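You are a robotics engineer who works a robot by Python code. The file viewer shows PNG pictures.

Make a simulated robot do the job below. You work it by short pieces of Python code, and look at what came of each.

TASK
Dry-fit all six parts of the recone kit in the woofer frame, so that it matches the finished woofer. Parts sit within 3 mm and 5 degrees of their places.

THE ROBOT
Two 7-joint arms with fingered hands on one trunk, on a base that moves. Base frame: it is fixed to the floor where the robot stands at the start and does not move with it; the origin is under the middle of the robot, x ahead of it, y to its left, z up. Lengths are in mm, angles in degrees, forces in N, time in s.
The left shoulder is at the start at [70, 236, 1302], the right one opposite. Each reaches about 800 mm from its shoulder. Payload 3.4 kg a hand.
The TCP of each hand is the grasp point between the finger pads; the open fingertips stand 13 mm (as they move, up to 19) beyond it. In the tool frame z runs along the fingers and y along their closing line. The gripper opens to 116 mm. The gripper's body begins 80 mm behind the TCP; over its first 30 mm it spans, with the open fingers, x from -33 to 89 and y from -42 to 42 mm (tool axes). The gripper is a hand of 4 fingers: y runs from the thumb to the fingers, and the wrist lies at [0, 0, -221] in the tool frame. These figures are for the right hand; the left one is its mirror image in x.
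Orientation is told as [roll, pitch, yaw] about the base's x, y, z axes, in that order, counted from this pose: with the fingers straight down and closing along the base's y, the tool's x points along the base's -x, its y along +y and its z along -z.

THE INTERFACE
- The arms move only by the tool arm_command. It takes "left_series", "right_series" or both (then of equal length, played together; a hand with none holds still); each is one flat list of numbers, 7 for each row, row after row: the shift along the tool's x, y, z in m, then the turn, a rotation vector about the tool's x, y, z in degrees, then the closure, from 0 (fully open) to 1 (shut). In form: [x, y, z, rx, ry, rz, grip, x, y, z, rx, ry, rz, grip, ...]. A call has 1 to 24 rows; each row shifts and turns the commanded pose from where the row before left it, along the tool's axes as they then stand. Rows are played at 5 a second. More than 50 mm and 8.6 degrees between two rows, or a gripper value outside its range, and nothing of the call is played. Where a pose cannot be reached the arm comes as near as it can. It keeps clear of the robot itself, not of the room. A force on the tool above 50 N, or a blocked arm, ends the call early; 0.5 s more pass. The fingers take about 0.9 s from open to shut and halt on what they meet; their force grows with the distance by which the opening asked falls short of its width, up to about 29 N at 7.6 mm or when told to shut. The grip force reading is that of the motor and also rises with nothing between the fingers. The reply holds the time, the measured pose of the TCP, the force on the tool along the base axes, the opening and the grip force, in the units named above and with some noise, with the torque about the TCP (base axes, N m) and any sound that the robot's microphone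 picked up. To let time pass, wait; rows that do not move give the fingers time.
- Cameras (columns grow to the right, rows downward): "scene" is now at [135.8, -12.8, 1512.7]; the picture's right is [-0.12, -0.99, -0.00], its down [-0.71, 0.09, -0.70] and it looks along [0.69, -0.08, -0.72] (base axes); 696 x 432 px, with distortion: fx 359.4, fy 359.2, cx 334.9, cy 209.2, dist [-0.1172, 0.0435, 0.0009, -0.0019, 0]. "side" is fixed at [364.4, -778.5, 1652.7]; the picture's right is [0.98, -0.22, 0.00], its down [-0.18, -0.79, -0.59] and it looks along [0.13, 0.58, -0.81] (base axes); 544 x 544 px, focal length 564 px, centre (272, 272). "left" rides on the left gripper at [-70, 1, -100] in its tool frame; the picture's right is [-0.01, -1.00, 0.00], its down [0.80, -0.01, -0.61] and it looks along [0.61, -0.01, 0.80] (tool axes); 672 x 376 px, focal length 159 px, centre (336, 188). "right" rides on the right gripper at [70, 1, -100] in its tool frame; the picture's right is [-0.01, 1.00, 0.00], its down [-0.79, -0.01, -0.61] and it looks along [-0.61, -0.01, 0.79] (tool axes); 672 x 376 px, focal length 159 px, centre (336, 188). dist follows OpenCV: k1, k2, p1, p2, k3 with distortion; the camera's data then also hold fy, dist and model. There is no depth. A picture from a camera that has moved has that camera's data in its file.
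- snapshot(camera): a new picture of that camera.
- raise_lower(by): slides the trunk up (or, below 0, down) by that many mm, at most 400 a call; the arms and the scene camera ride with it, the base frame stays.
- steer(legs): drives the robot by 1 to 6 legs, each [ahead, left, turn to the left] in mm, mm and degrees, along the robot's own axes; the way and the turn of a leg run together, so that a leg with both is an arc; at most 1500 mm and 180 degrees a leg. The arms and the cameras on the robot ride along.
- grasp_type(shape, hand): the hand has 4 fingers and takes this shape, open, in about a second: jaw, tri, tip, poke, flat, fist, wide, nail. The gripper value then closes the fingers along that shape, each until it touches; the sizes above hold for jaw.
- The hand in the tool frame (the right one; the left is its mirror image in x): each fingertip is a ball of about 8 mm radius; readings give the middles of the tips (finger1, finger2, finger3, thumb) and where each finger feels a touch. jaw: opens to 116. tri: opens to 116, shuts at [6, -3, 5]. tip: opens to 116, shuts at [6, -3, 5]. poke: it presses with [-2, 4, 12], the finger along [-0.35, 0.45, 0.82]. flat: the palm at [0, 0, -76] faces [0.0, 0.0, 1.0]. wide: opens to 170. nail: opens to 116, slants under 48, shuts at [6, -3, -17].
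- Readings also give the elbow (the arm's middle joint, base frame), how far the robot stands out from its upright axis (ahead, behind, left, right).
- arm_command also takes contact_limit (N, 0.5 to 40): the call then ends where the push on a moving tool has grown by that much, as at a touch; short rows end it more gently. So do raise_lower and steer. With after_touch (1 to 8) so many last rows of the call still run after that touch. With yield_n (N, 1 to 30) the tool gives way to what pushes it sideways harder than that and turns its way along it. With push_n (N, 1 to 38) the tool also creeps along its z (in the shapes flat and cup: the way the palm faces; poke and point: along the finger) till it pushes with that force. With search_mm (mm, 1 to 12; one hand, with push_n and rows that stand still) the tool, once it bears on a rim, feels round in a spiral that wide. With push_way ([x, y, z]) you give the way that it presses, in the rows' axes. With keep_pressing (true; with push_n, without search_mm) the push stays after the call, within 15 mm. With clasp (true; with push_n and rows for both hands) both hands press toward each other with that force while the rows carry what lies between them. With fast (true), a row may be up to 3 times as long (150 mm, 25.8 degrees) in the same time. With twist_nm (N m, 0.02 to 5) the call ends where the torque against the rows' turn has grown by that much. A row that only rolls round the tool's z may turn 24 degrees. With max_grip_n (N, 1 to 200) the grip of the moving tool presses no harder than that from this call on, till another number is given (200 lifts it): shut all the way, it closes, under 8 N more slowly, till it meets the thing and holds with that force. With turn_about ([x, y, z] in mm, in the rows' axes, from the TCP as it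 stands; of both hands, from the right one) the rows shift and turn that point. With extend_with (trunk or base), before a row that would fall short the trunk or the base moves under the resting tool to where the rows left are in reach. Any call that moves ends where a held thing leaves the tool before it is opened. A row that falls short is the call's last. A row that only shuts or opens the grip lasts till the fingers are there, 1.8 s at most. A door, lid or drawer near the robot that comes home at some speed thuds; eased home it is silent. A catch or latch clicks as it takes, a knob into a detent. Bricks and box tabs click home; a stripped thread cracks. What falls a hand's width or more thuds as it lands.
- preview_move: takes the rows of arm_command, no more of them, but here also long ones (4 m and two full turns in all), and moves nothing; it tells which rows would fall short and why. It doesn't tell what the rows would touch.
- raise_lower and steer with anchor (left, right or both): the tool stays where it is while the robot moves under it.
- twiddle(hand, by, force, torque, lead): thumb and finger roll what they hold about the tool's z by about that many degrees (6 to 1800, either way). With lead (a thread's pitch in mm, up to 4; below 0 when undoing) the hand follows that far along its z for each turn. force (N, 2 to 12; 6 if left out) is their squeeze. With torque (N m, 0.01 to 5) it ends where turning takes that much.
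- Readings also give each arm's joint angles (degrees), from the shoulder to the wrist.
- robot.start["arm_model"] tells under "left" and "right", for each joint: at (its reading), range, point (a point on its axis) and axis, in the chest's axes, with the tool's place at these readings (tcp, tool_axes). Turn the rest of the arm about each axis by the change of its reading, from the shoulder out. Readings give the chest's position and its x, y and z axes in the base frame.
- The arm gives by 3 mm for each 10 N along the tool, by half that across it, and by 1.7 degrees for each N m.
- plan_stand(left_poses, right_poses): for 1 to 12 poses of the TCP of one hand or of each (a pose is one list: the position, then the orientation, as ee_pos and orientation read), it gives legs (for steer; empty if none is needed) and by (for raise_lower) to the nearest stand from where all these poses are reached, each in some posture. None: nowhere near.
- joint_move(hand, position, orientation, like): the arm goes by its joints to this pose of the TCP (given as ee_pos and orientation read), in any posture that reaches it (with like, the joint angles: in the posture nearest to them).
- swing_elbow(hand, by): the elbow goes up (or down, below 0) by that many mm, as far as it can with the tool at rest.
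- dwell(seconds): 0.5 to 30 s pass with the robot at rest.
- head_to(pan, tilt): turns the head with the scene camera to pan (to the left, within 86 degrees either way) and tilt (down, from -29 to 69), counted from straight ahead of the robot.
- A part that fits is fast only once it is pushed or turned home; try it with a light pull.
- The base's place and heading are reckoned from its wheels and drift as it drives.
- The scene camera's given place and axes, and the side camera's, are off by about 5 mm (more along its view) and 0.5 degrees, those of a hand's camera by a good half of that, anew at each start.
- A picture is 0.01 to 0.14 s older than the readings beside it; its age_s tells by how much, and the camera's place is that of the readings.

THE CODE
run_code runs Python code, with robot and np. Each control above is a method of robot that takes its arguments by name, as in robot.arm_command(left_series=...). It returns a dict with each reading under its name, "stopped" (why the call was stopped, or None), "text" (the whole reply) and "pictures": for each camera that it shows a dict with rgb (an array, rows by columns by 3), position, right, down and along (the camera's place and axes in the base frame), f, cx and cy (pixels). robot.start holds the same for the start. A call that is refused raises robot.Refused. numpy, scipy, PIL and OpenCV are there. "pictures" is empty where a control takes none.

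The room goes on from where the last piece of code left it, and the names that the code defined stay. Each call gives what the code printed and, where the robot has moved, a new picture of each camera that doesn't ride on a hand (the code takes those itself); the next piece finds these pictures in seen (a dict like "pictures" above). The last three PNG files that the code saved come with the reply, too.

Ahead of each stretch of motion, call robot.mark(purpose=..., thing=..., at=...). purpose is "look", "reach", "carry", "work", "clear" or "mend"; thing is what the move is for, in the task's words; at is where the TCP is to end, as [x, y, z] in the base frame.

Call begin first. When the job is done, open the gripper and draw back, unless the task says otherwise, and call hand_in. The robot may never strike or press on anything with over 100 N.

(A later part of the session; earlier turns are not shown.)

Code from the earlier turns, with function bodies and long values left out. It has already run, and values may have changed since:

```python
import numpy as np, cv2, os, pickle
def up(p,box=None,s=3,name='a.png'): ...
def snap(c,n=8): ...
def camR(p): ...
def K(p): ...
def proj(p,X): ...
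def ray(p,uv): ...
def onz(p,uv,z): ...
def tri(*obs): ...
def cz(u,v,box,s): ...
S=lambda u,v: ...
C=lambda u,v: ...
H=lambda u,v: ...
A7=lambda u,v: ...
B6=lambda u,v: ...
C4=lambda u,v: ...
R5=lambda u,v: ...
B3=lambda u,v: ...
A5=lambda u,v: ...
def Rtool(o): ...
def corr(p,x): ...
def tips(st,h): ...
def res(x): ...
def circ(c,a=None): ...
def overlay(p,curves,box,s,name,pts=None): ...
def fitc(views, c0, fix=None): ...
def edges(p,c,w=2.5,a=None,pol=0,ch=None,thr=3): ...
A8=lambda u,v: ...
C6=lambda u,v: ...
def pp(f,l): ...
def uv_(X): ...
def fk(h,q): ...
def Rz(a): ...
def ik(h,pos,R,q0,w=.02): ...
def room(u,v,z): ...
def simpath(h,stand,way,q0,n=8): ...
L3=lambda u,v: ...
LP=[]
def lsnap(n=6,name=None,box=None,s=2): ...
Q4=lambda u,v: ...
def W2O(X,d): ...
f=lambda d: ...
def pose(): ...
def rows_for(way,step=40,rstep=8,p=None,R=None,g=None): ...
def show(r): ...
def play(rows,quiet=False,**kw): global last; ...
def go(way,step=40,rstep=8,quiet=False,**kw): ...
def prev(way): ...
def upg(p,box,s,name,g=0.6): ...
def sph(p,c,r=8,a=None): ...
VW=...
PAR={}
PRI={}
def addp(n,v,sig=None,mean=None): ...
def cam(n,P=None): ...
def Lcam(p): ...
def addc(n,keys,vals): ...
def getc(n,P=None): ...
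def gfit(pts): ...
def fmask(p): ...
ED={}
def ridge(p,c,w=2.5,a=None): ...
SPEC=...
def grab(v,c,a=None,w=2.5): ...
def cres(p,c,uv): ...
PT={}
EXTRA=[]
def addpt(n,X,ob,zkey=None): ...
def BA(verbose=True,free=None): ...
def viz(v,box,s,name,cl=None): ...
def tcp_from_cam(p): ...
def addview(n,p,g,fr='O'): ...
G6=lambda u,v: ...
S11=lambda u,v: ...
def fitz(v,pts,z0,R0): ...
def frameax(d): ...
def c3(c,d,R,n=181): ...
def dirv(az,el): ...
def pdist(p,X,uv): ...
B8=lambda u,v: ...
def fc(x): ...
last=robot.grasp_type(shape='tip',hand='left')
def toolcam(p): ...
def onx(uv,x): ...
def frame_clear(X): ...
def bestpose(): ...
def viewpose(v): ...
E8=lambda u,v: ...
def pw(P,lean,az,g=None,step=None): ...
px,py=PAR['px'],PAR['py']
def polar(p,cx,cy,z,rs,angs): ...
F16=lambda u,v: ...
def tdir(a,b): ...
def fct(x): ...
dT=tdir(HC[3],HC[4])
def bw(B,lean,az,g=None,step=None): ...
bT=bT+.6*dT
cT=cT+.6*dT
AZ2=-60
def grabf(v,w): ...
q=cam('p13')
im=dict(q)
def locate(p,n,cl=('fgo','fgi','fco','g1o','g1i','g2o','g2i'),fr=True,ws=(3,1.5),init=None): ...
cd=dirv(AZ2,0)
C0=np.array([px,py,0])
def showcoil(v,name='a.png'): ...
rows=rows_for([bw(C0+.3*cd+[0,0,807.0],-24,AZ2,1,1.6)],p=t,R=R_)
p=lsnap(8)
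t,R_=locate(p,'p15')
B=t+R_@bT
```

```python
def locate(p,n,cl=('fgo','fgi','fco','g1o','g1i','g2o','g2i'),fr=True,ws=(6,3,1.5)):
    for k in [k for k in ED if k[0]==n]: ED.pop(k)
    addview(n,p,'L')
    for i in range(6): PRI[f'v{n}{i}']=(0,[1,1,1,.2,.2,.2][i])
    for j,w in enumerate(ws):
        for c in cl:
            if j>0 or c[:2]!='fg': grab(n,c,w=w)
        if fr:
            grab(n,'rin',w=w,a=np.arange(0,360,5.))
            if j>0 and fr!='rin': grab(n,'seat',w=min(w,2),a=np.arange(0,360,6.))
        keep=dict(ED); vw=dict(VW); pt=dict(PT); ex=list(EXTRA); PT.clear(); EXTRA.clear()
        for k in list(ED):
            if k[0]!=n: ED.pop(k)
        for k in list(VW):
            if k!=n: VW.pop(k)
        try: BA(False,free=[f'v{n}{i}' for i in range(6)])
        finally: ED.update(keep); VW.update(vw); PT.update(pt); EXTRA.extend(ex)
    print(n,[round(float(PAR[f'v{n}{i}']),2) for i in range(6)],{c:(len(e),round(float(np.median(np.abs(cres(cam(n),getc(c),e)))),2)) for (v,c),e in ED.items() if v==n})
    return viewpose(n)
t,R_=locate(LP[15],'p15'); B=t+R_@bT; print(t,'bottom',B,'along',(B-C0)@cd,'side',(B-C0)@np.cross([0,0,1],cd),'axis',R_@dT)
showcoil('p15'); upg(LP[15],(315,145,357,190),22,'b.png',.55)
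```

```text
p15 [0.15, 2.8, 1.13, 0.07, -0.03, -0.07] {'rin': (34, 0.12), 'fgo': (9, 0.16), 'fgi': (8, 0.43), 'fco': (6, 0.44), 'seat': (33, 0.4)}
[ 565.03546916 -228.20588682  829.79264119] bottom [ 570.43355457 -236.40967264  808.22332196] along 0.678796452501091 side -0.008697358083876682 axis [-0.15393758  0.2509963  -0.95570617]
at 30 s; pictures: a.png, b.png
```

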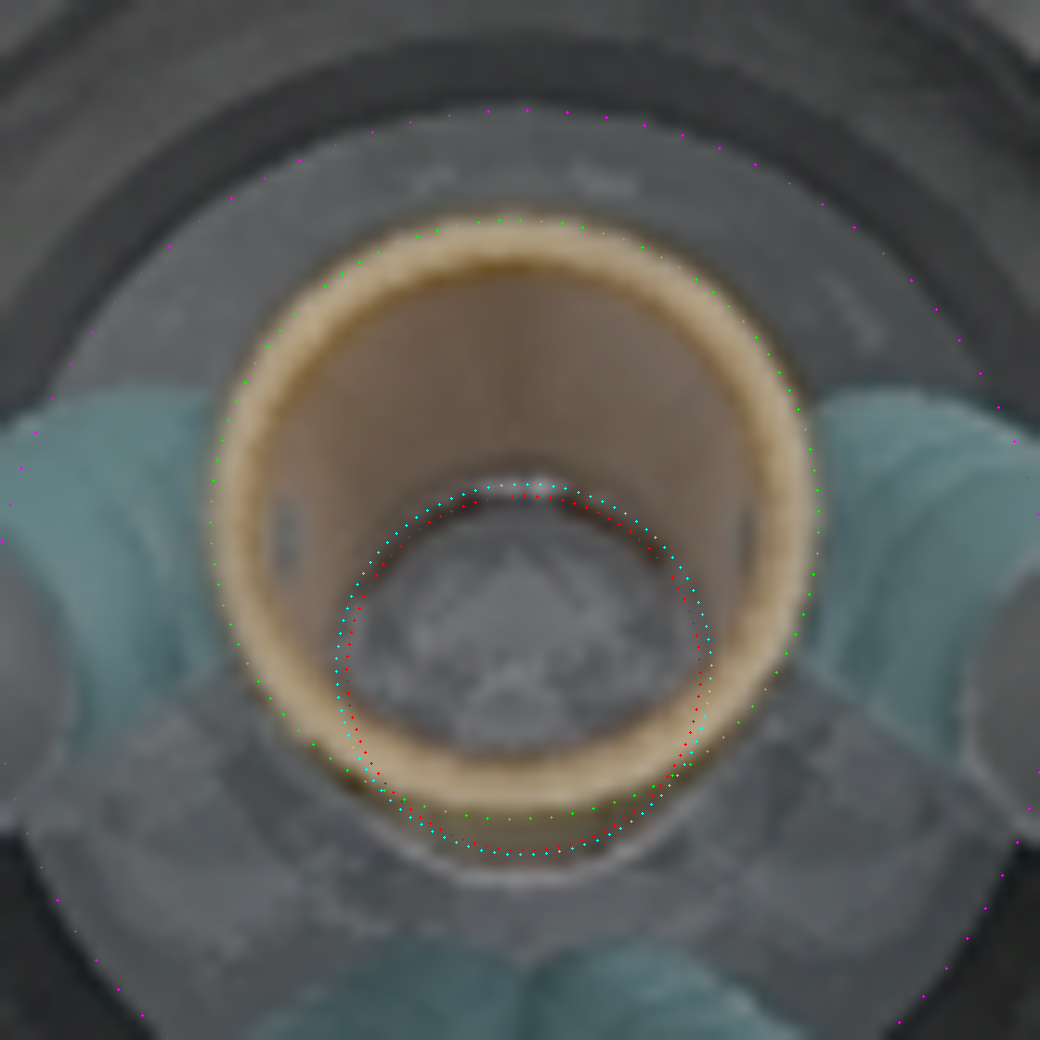

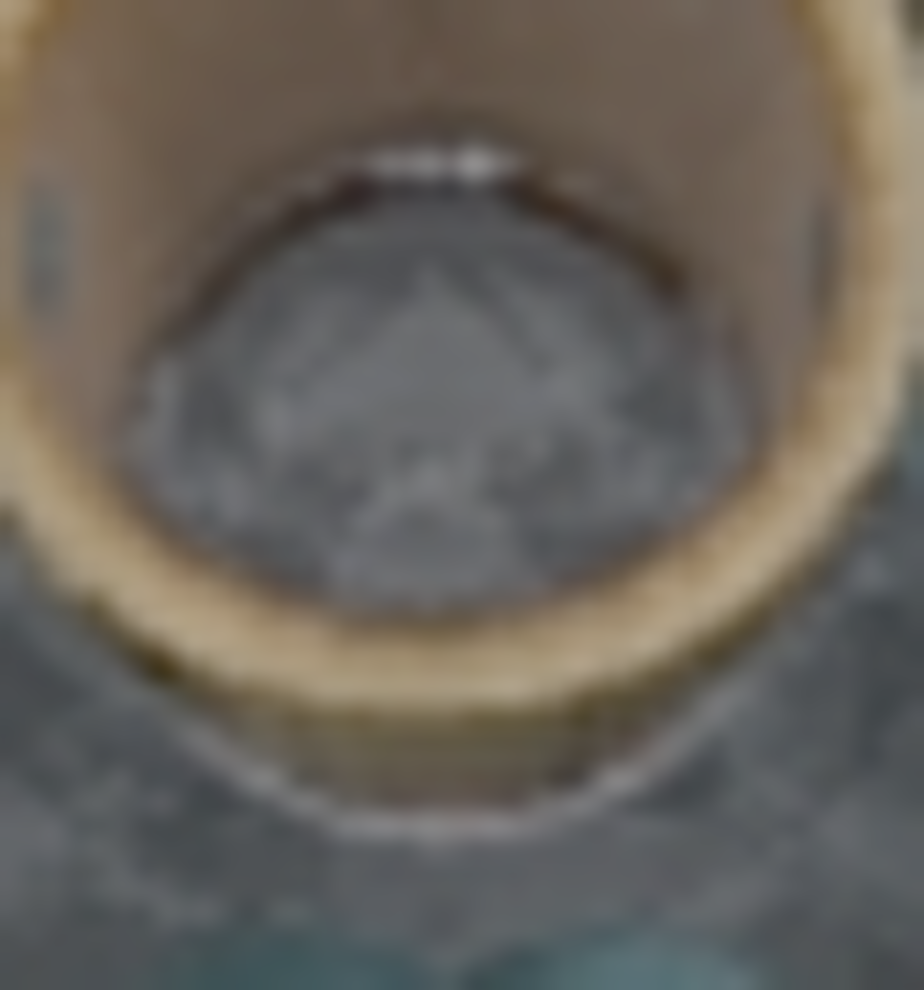

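```python
TIP=np.array([-19.1,0,4.2]); pin=t+R_@TIP; sdv=np.cross([0,0,1],cd); print(pin,(pin-C0)@cd,(pin-C0)@sdv)
s0=(pin-C0)@sdv
def pp_(h,z,lean,step=2): return pw(C0+h*cd+s0*sdv+[0,0,z],lean,AZ2,1,step)
rows=rows_for([pp_(7.5,pin[2]-.3,-23),pp_(4.5,pin[2]-1.3,-21),pp_(1.4,pin[2]-2.6,-19)],p=t,R=R_)
play(rows+[[0,0,0,0,0,0,1]]*2,contact_limit=6,max_grip_n=7)
p=lsnap(8); t,R_=locate(p,'p16'); pin=t+R_@TIP; print(pin,(pin-C0)@cd,(pin-C0)@sdv)
def showup(v,ztop,name='a.png'):
    q=cam(v); im=dict(q); im['rgb']=(255*(q['rgb']/255.)**.55).astype(np.uint8)
    overlay(im,[circ([px,py,806.5,12]),circ([px,py,ztop,15]),circ([px,py,806.5,36])],(295,115,375,195),13,name)
showup('p16',pin[2]+10.5)
```

```text
[ 574.60448958 -244.80911791  833.68931505] 10.038396934086375 -0.5962843208067997
stopped None
time 31.3
left_ee_pos [562.2, -223.4, 829.6]
left_orientation [0.1, -19.4, -60.0]
left_wrist_force [3.2, -4.1, 1.7]
left_wrist_torque [-0.04, -0.02, 0.0]
left_width 16.8
left_grasp_force 7.5
left_fingertips [[-19.5, 19.2, 5.9], [19.3, 4.7, 4.2], [18.6, -5.5, 4.2], [-18.7, -20.1, 3.8]]
left_joint angles [26.3, 71.0, -82.4, 125.5, -153.0, 45.0, -58.6]
elbow uv [ 441.  216. 1202.] chest [216.0, -329.0, 1302.9]
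>> left_mean force: [2.52, -4.03, 1.05]
>> left_touch: [[-18.5, 15.3, 5.4], -, -, [-19.2, -15.3, 3.8]]
>> left joints allow a turn about the tool's z of: [140.0, -310.0]
LP 16 [ 578.6 -251.4  948.7] [0. 0. 0.]
p16 [-0.16, 0.13, 1.7, -0.18, 0.06, -0.0] {'rin': (34, 0.23), 'fgo': (7, 0.21), 'fgi': (5, 0.29), 'seat': (33, 0.4)}
[ 571.62426444 -239.3118239   832.14095985] 3.7874881012525425 -0.4285879993720931
at 31 s; pictures: scene, side, a.png
```

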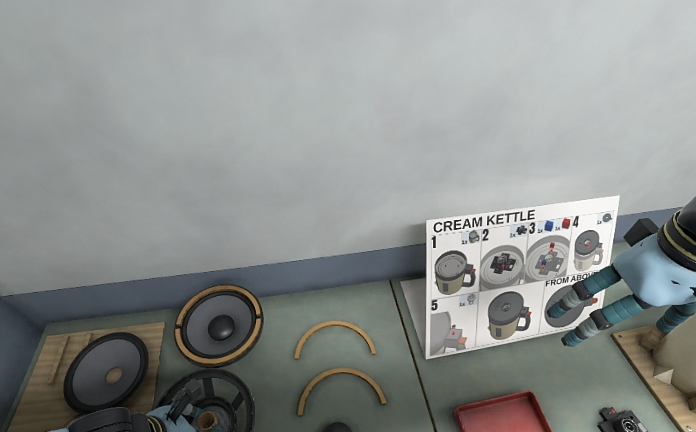

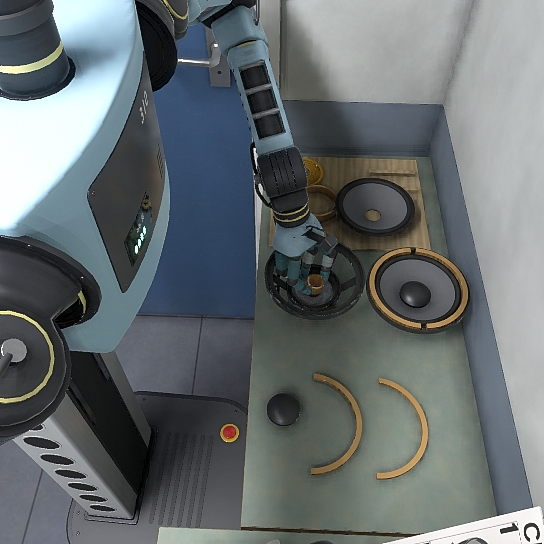

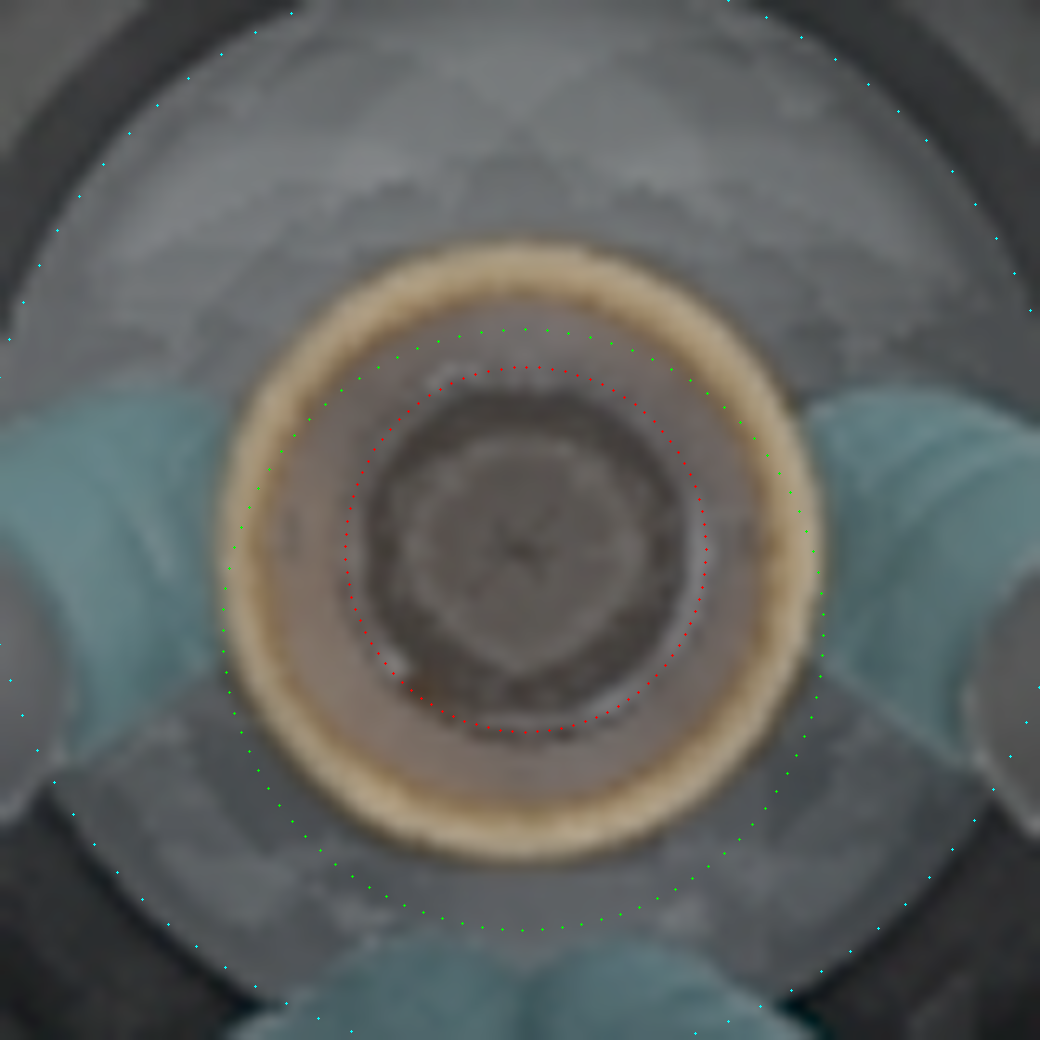

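```python
Rc=Rtool([0,-19,AZ2]); tc=pp_(1.4,831.1,-19)[0]
rows=[[0,0,0,0,0,0,1]]+rows_for([pp_(0.6,829.5,-16,2),pp_(0.6,826,-10,1.5)],p=tc,R=Rc)
play(rows+[[0,0,0,0,0,0,1]]*2,contact_limit=6,max_grip_n=3)
p=lsnap(8); t,R_=locate(p,'p17'); pin=t+R_@TIP; print(pin,(pin-C0)@cd,(pin-C0)@sdv)
showup('p17',pin[2]+10.5)
```

```text
stopped None
time 32.7
left_ee_pos [560.1, -221.4, 828.1]
left_orientation [0.0, -10.5, -60.2]
left_wrist_force [2.7, -2.2, 2.5]
left_wrist_torque [-0.01, -0.01, 0.02]
left_width 16.8
left_grasp_force 3.1
left_fingertips [[-19.7, 20.0, 4.0], [19.2, 6.0, 3.9], [18.7, -6.5, 4.5], [-18.7, -20.4, 4.9]]
left_joint angles [30.4, 66.0, -82.2, 123.7, -143.7, 57.1, -63.2]
elbow uv [ 460.  203. 1185.] chest [215.1, -329.0, 1302.3]
>> left_mean force: [1.6, -1.87, 1.68]
>> left_touch: [[-19.3, 15.5, 5.1], -, -, [-19.5, -14.9, 3.4]]
>> left joints allow a turn about the tool's z of: [140.0, -280.0]
LP 17 [ 585.6 -266.4  938.9] [0. 0. 0.]
p17 [-1.5, -2.34, -0.77, 0.01, -0.06, -0.05] {'rin': (27, 0.23), 'seat': (32, 0.42)}
[ 572.229426   -240.65623888  827.13412653] 5.254366404104258 -0.576710195976797
at 33 s; pictures: scene, side, a.png
```

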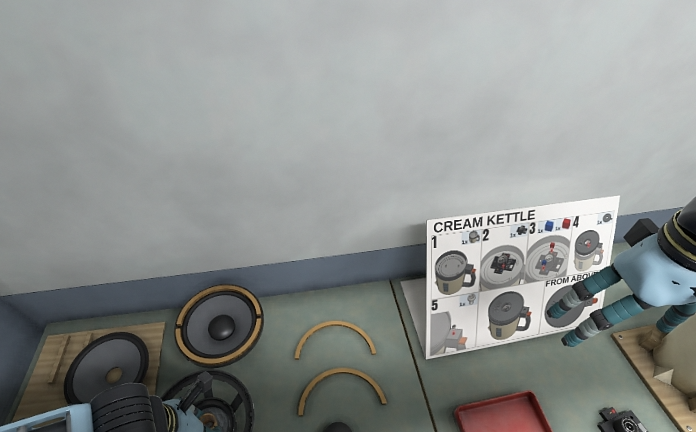

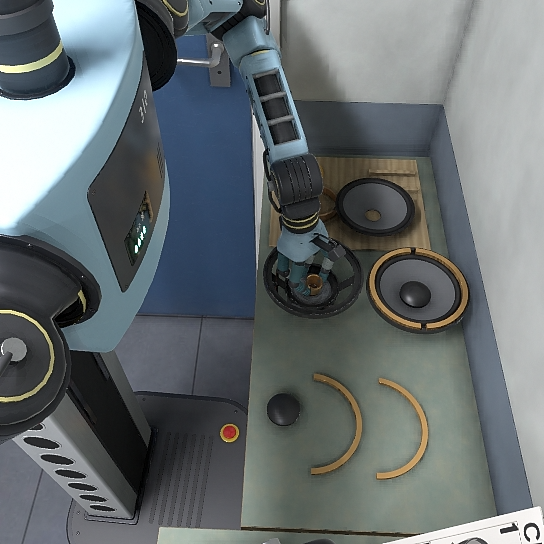

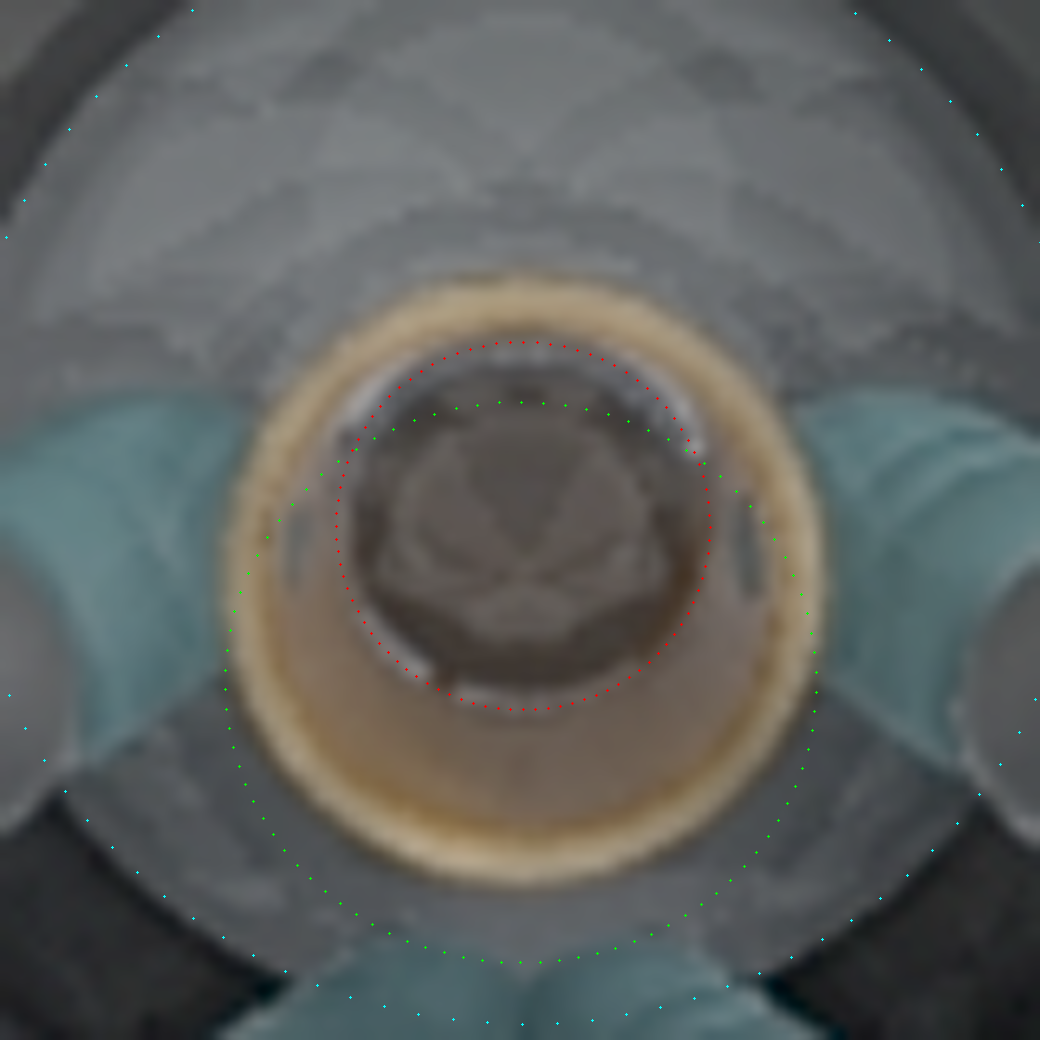

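```python
tc,Rc,_,_=pp_(0.6,826,-10)
rows=[[0,0,0,0,0,0,1]]+rows_for([pw(C0+1.2*cd+s0*sdv+[0,0,826.3],-3,AZ2,.86),pw(C0+1.2*cd+s0*sdv+[0,0,826.5],2,AZ2,.76),pw(C0+1.2*cd+s0*sdv+[0,0,827],5,AZ2,.66)],rstep=4,p=tc,R=Rc)
play(rows+[[0,0,0,0,0,0,.66]]*3,max_grip_n=1)
p=lsnap(8); upg(p,(170,0,520,240),4,'b.png',.6); upg(p,(295,105,375,195),12,'a.png',.55)
sd4=snap('side',8); upg(sd4,(260,230,370,325),10,'c.png',.7)
```

```text
stopped None
time 34.5
left_ee_pos [561.0, -223.3, 832.9]
left_orientation [-0.1, 4.9, -59.9]
left_wrist_force [1.6, -1.5, 0.7]
left_wrist_torque [-0.02, 0.04, 0.07]
left_width 39.7
left_grasp_force 0.1
left_fingertips [[-19.1, 27.9, 5.2], [19.5, 27.0, 3.4], [18.8, -27.3, 4.1], [-19.4, -28.4, 5.4]]
left_joint angles [36.6, 55.7, -81.6, 117.4, -132.0, 77.1, -66.2]
elbow uv [ 494.  172. 1162.] chest [215.2, -329.3, 1302.3]
>> left_mean force: [0.99, -0.62, 0.6]
>> left_touch: [-, -, [23.5, -29.9, 14.3], -]
>> left joints allow a turn about the tool's z of: [110.0, -270.0]
LP 18 [ 600.8 -290.6  926.6] [0. 0. 0.]
at 35 s; pictures: scene, side, b.png, a.png, c.png
```

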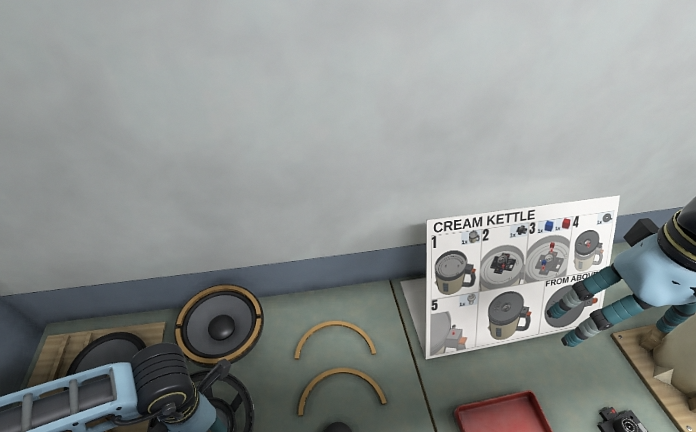

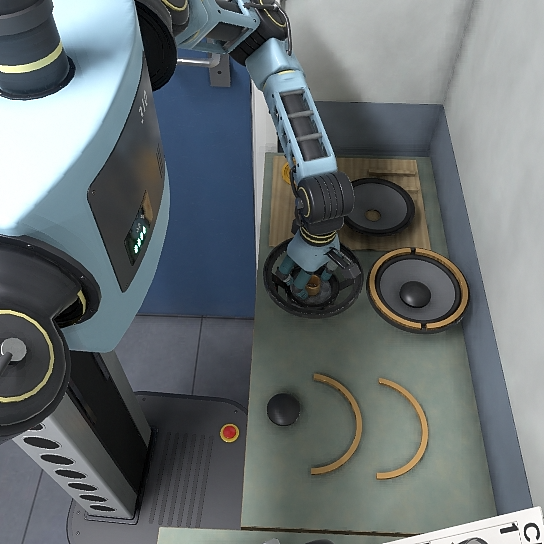

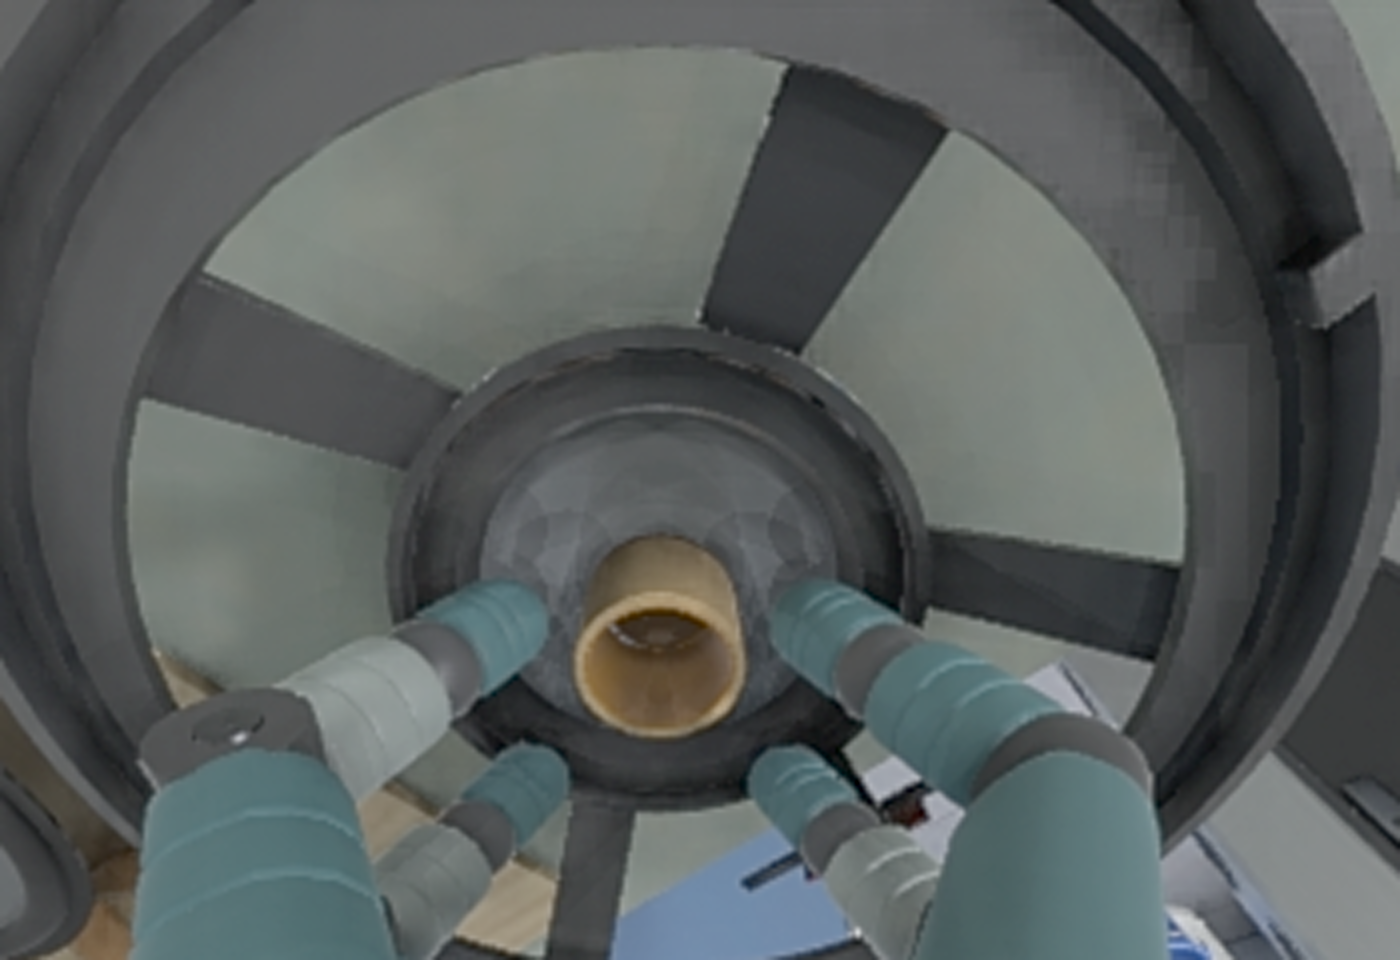

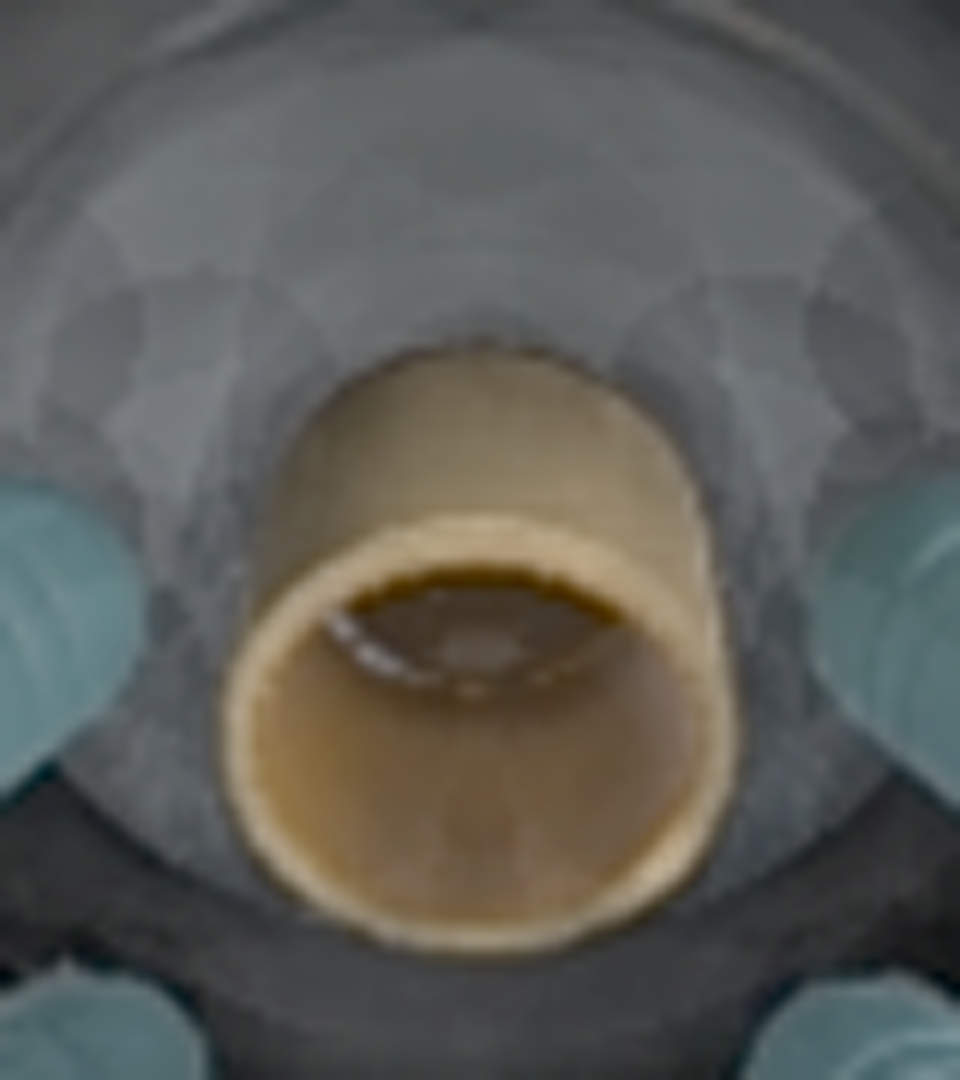

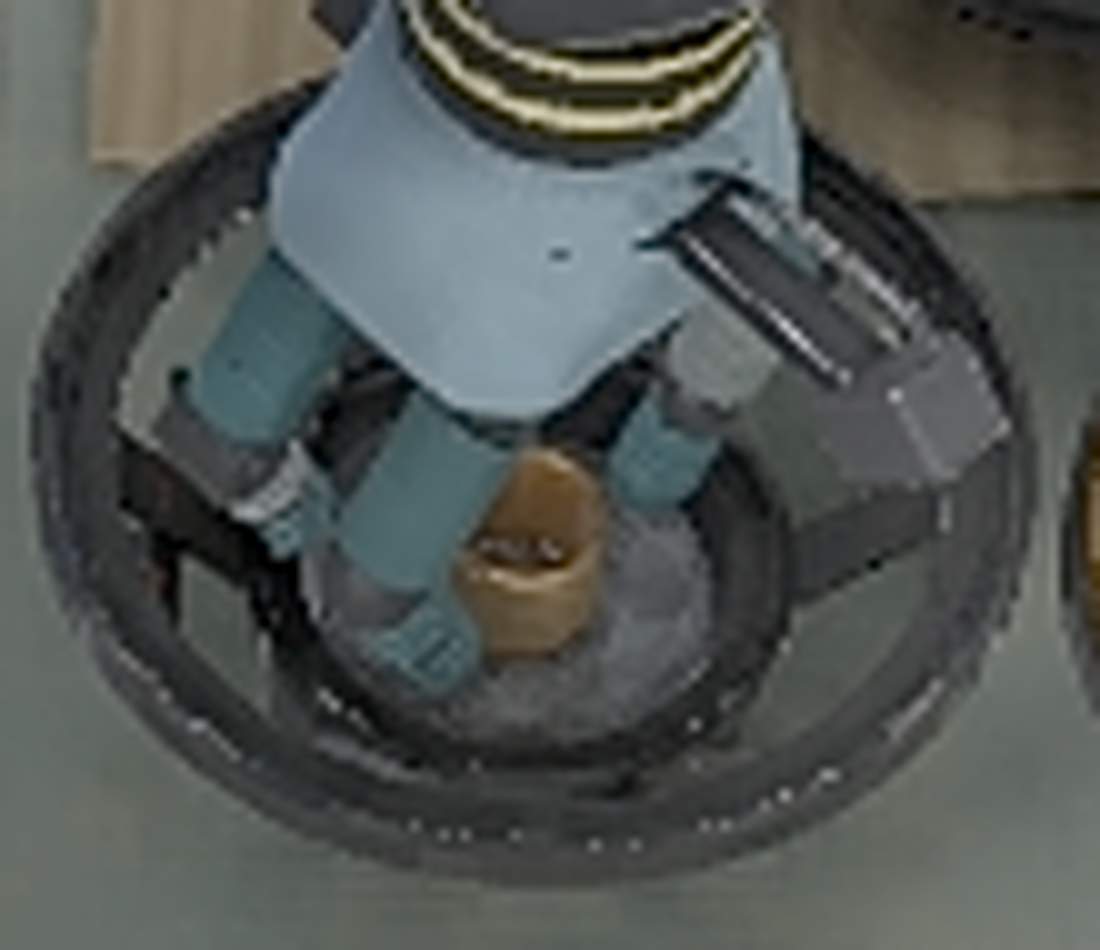

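```python
t,R_=locate(LP[18],'p18',cl=())
q=cam('p18'); J12=lambda u,v:cz(u,v,(295,105),12)
top=pp(J12,[(224,735),(485,514),(741,735),(480,956),(300,580),(665,580),(300,890),(665,890)])
print('top',fitc([(q,top)],[px,py,830,15],{3:15.0}),px,py)
print('sleeve foot',fitc([(q,pp(J12,[(485,342),(330,400),(640,400),(265,520),(703,520)]))],[px,py,807,15],{0:px,1:py,3:15.0}))
print(t,last['left_ee_pos'])
im=dict(q); im['rgb']=(255*(q['rgb']/255.)**.55).astype(np.uint8)
overlay(im,[circ([px,py,806.5,15]),circ([px,py,830.5,15]),circ([px,py,806.5,36]),circ(getc('seat')),circ(getc('rin'))],(255,65,415,225),7,'a.png')
print(getc('spo'),uv_(getc('spo')[:3]))
```

```text
p18 [-0.69, -3.06, -1.7, -0.05, -0.09, -0.13] {'rin': (32, 0.08), 'seat': (30, 0.23)}
top (array([ 570.9, -237.6,  833.7,   15. ]), 0.21) 570.1016884801279 -235.8174689917162
sleeve foot (array([ 570.1, -235.8,  807.1,   15. ]), 0.31)
[ 563.45588963 -225.70016042  832.38861004] [561.0, -223.3, 832.9]
[635.20619536  84.60284822 786.34221782  45.71687569] [[593. 243. 786.]]
at 35 s; pictures: a.png
```

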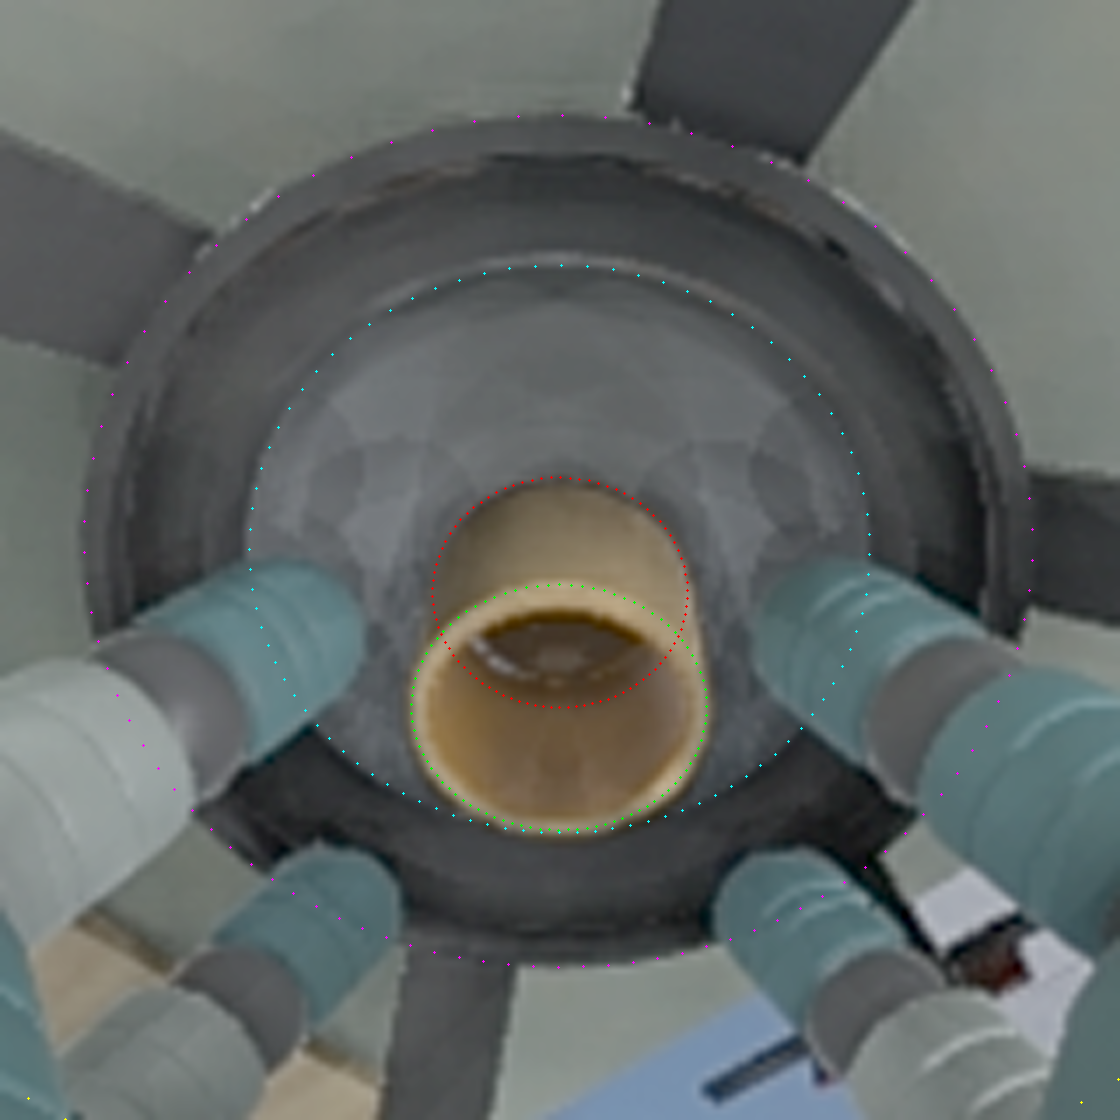

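```python
robot.mark(purpose='clear',thing='voice coil',at=[563,-222,890])
tS=np.array([PAR['sx'],PAR['sy'],0])
prev([([563,-222,890],-60,.6),(tS+[-8,-30,880],-73,.2),(tS+[0,0,830],-75,.12),(tS+[0,0,796],-75,.12)])
go([([561,-223,862],Rtool([0,3,-60]),.66,15),([565,-215,892],-60,.6,30)],quiet=True,max_grip_n=6)
p=lsnap(6)
robot.mark(purpose='reach',thing='spider',at=[635,85,796])
go([([615,-10,885],-71,.25,45),(tS+[0,0,835],-75,.12,35)])
p=lsnap(8,'a.png'); upg(p,(250,90,420,230),8,'b.png',.8); upg(LP[-2],(170,0,520,240),4,'c.png',.6)
```

```text
every row is in reach
left fingertips at the last pose, as now bent (base frame): [[667.0, 74.0, 791.0], [656.0, 111.0, 792.0], [604.0, 97.0, 792.0], [613.0, 60.0, 791.0]]
LP 19 [ 600.8 -273.5  992.8] [0. 0. 0.]
stopped None
time 38.3
left_ee_pos [637.2, 83.1, 834.6]
left_orientation [0.1, 0.1, -74.9]
left_wrist_force [-0.5, -0.5, -0.4]
left_wrist_torque [-0.02, 0.01, -0.01]
left_width 102.5
left_grasp_force 0.0
left_fingertips [[-18.3, 59.8, 5.2], [19.0, 58.8, 5.7], [18.6, -58.1, 4.3], [-19.6, -58.8, 4.8]]
left_joint angles [29.7, 92.5, -80.2, 96.4, -94.4, 39.6, -140.9]
elbow uv [ 399.  245. 1291.] chest [214.3, -327.7, 1302.9]
>> left joints allow a turn about the tool's z of: [30.0, -310.0]
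LP 20 [656.1  14.2 934.8] [0. 0. 0.]
at 38 s; pictures: scene, side, a.png, b.png, c.png
```

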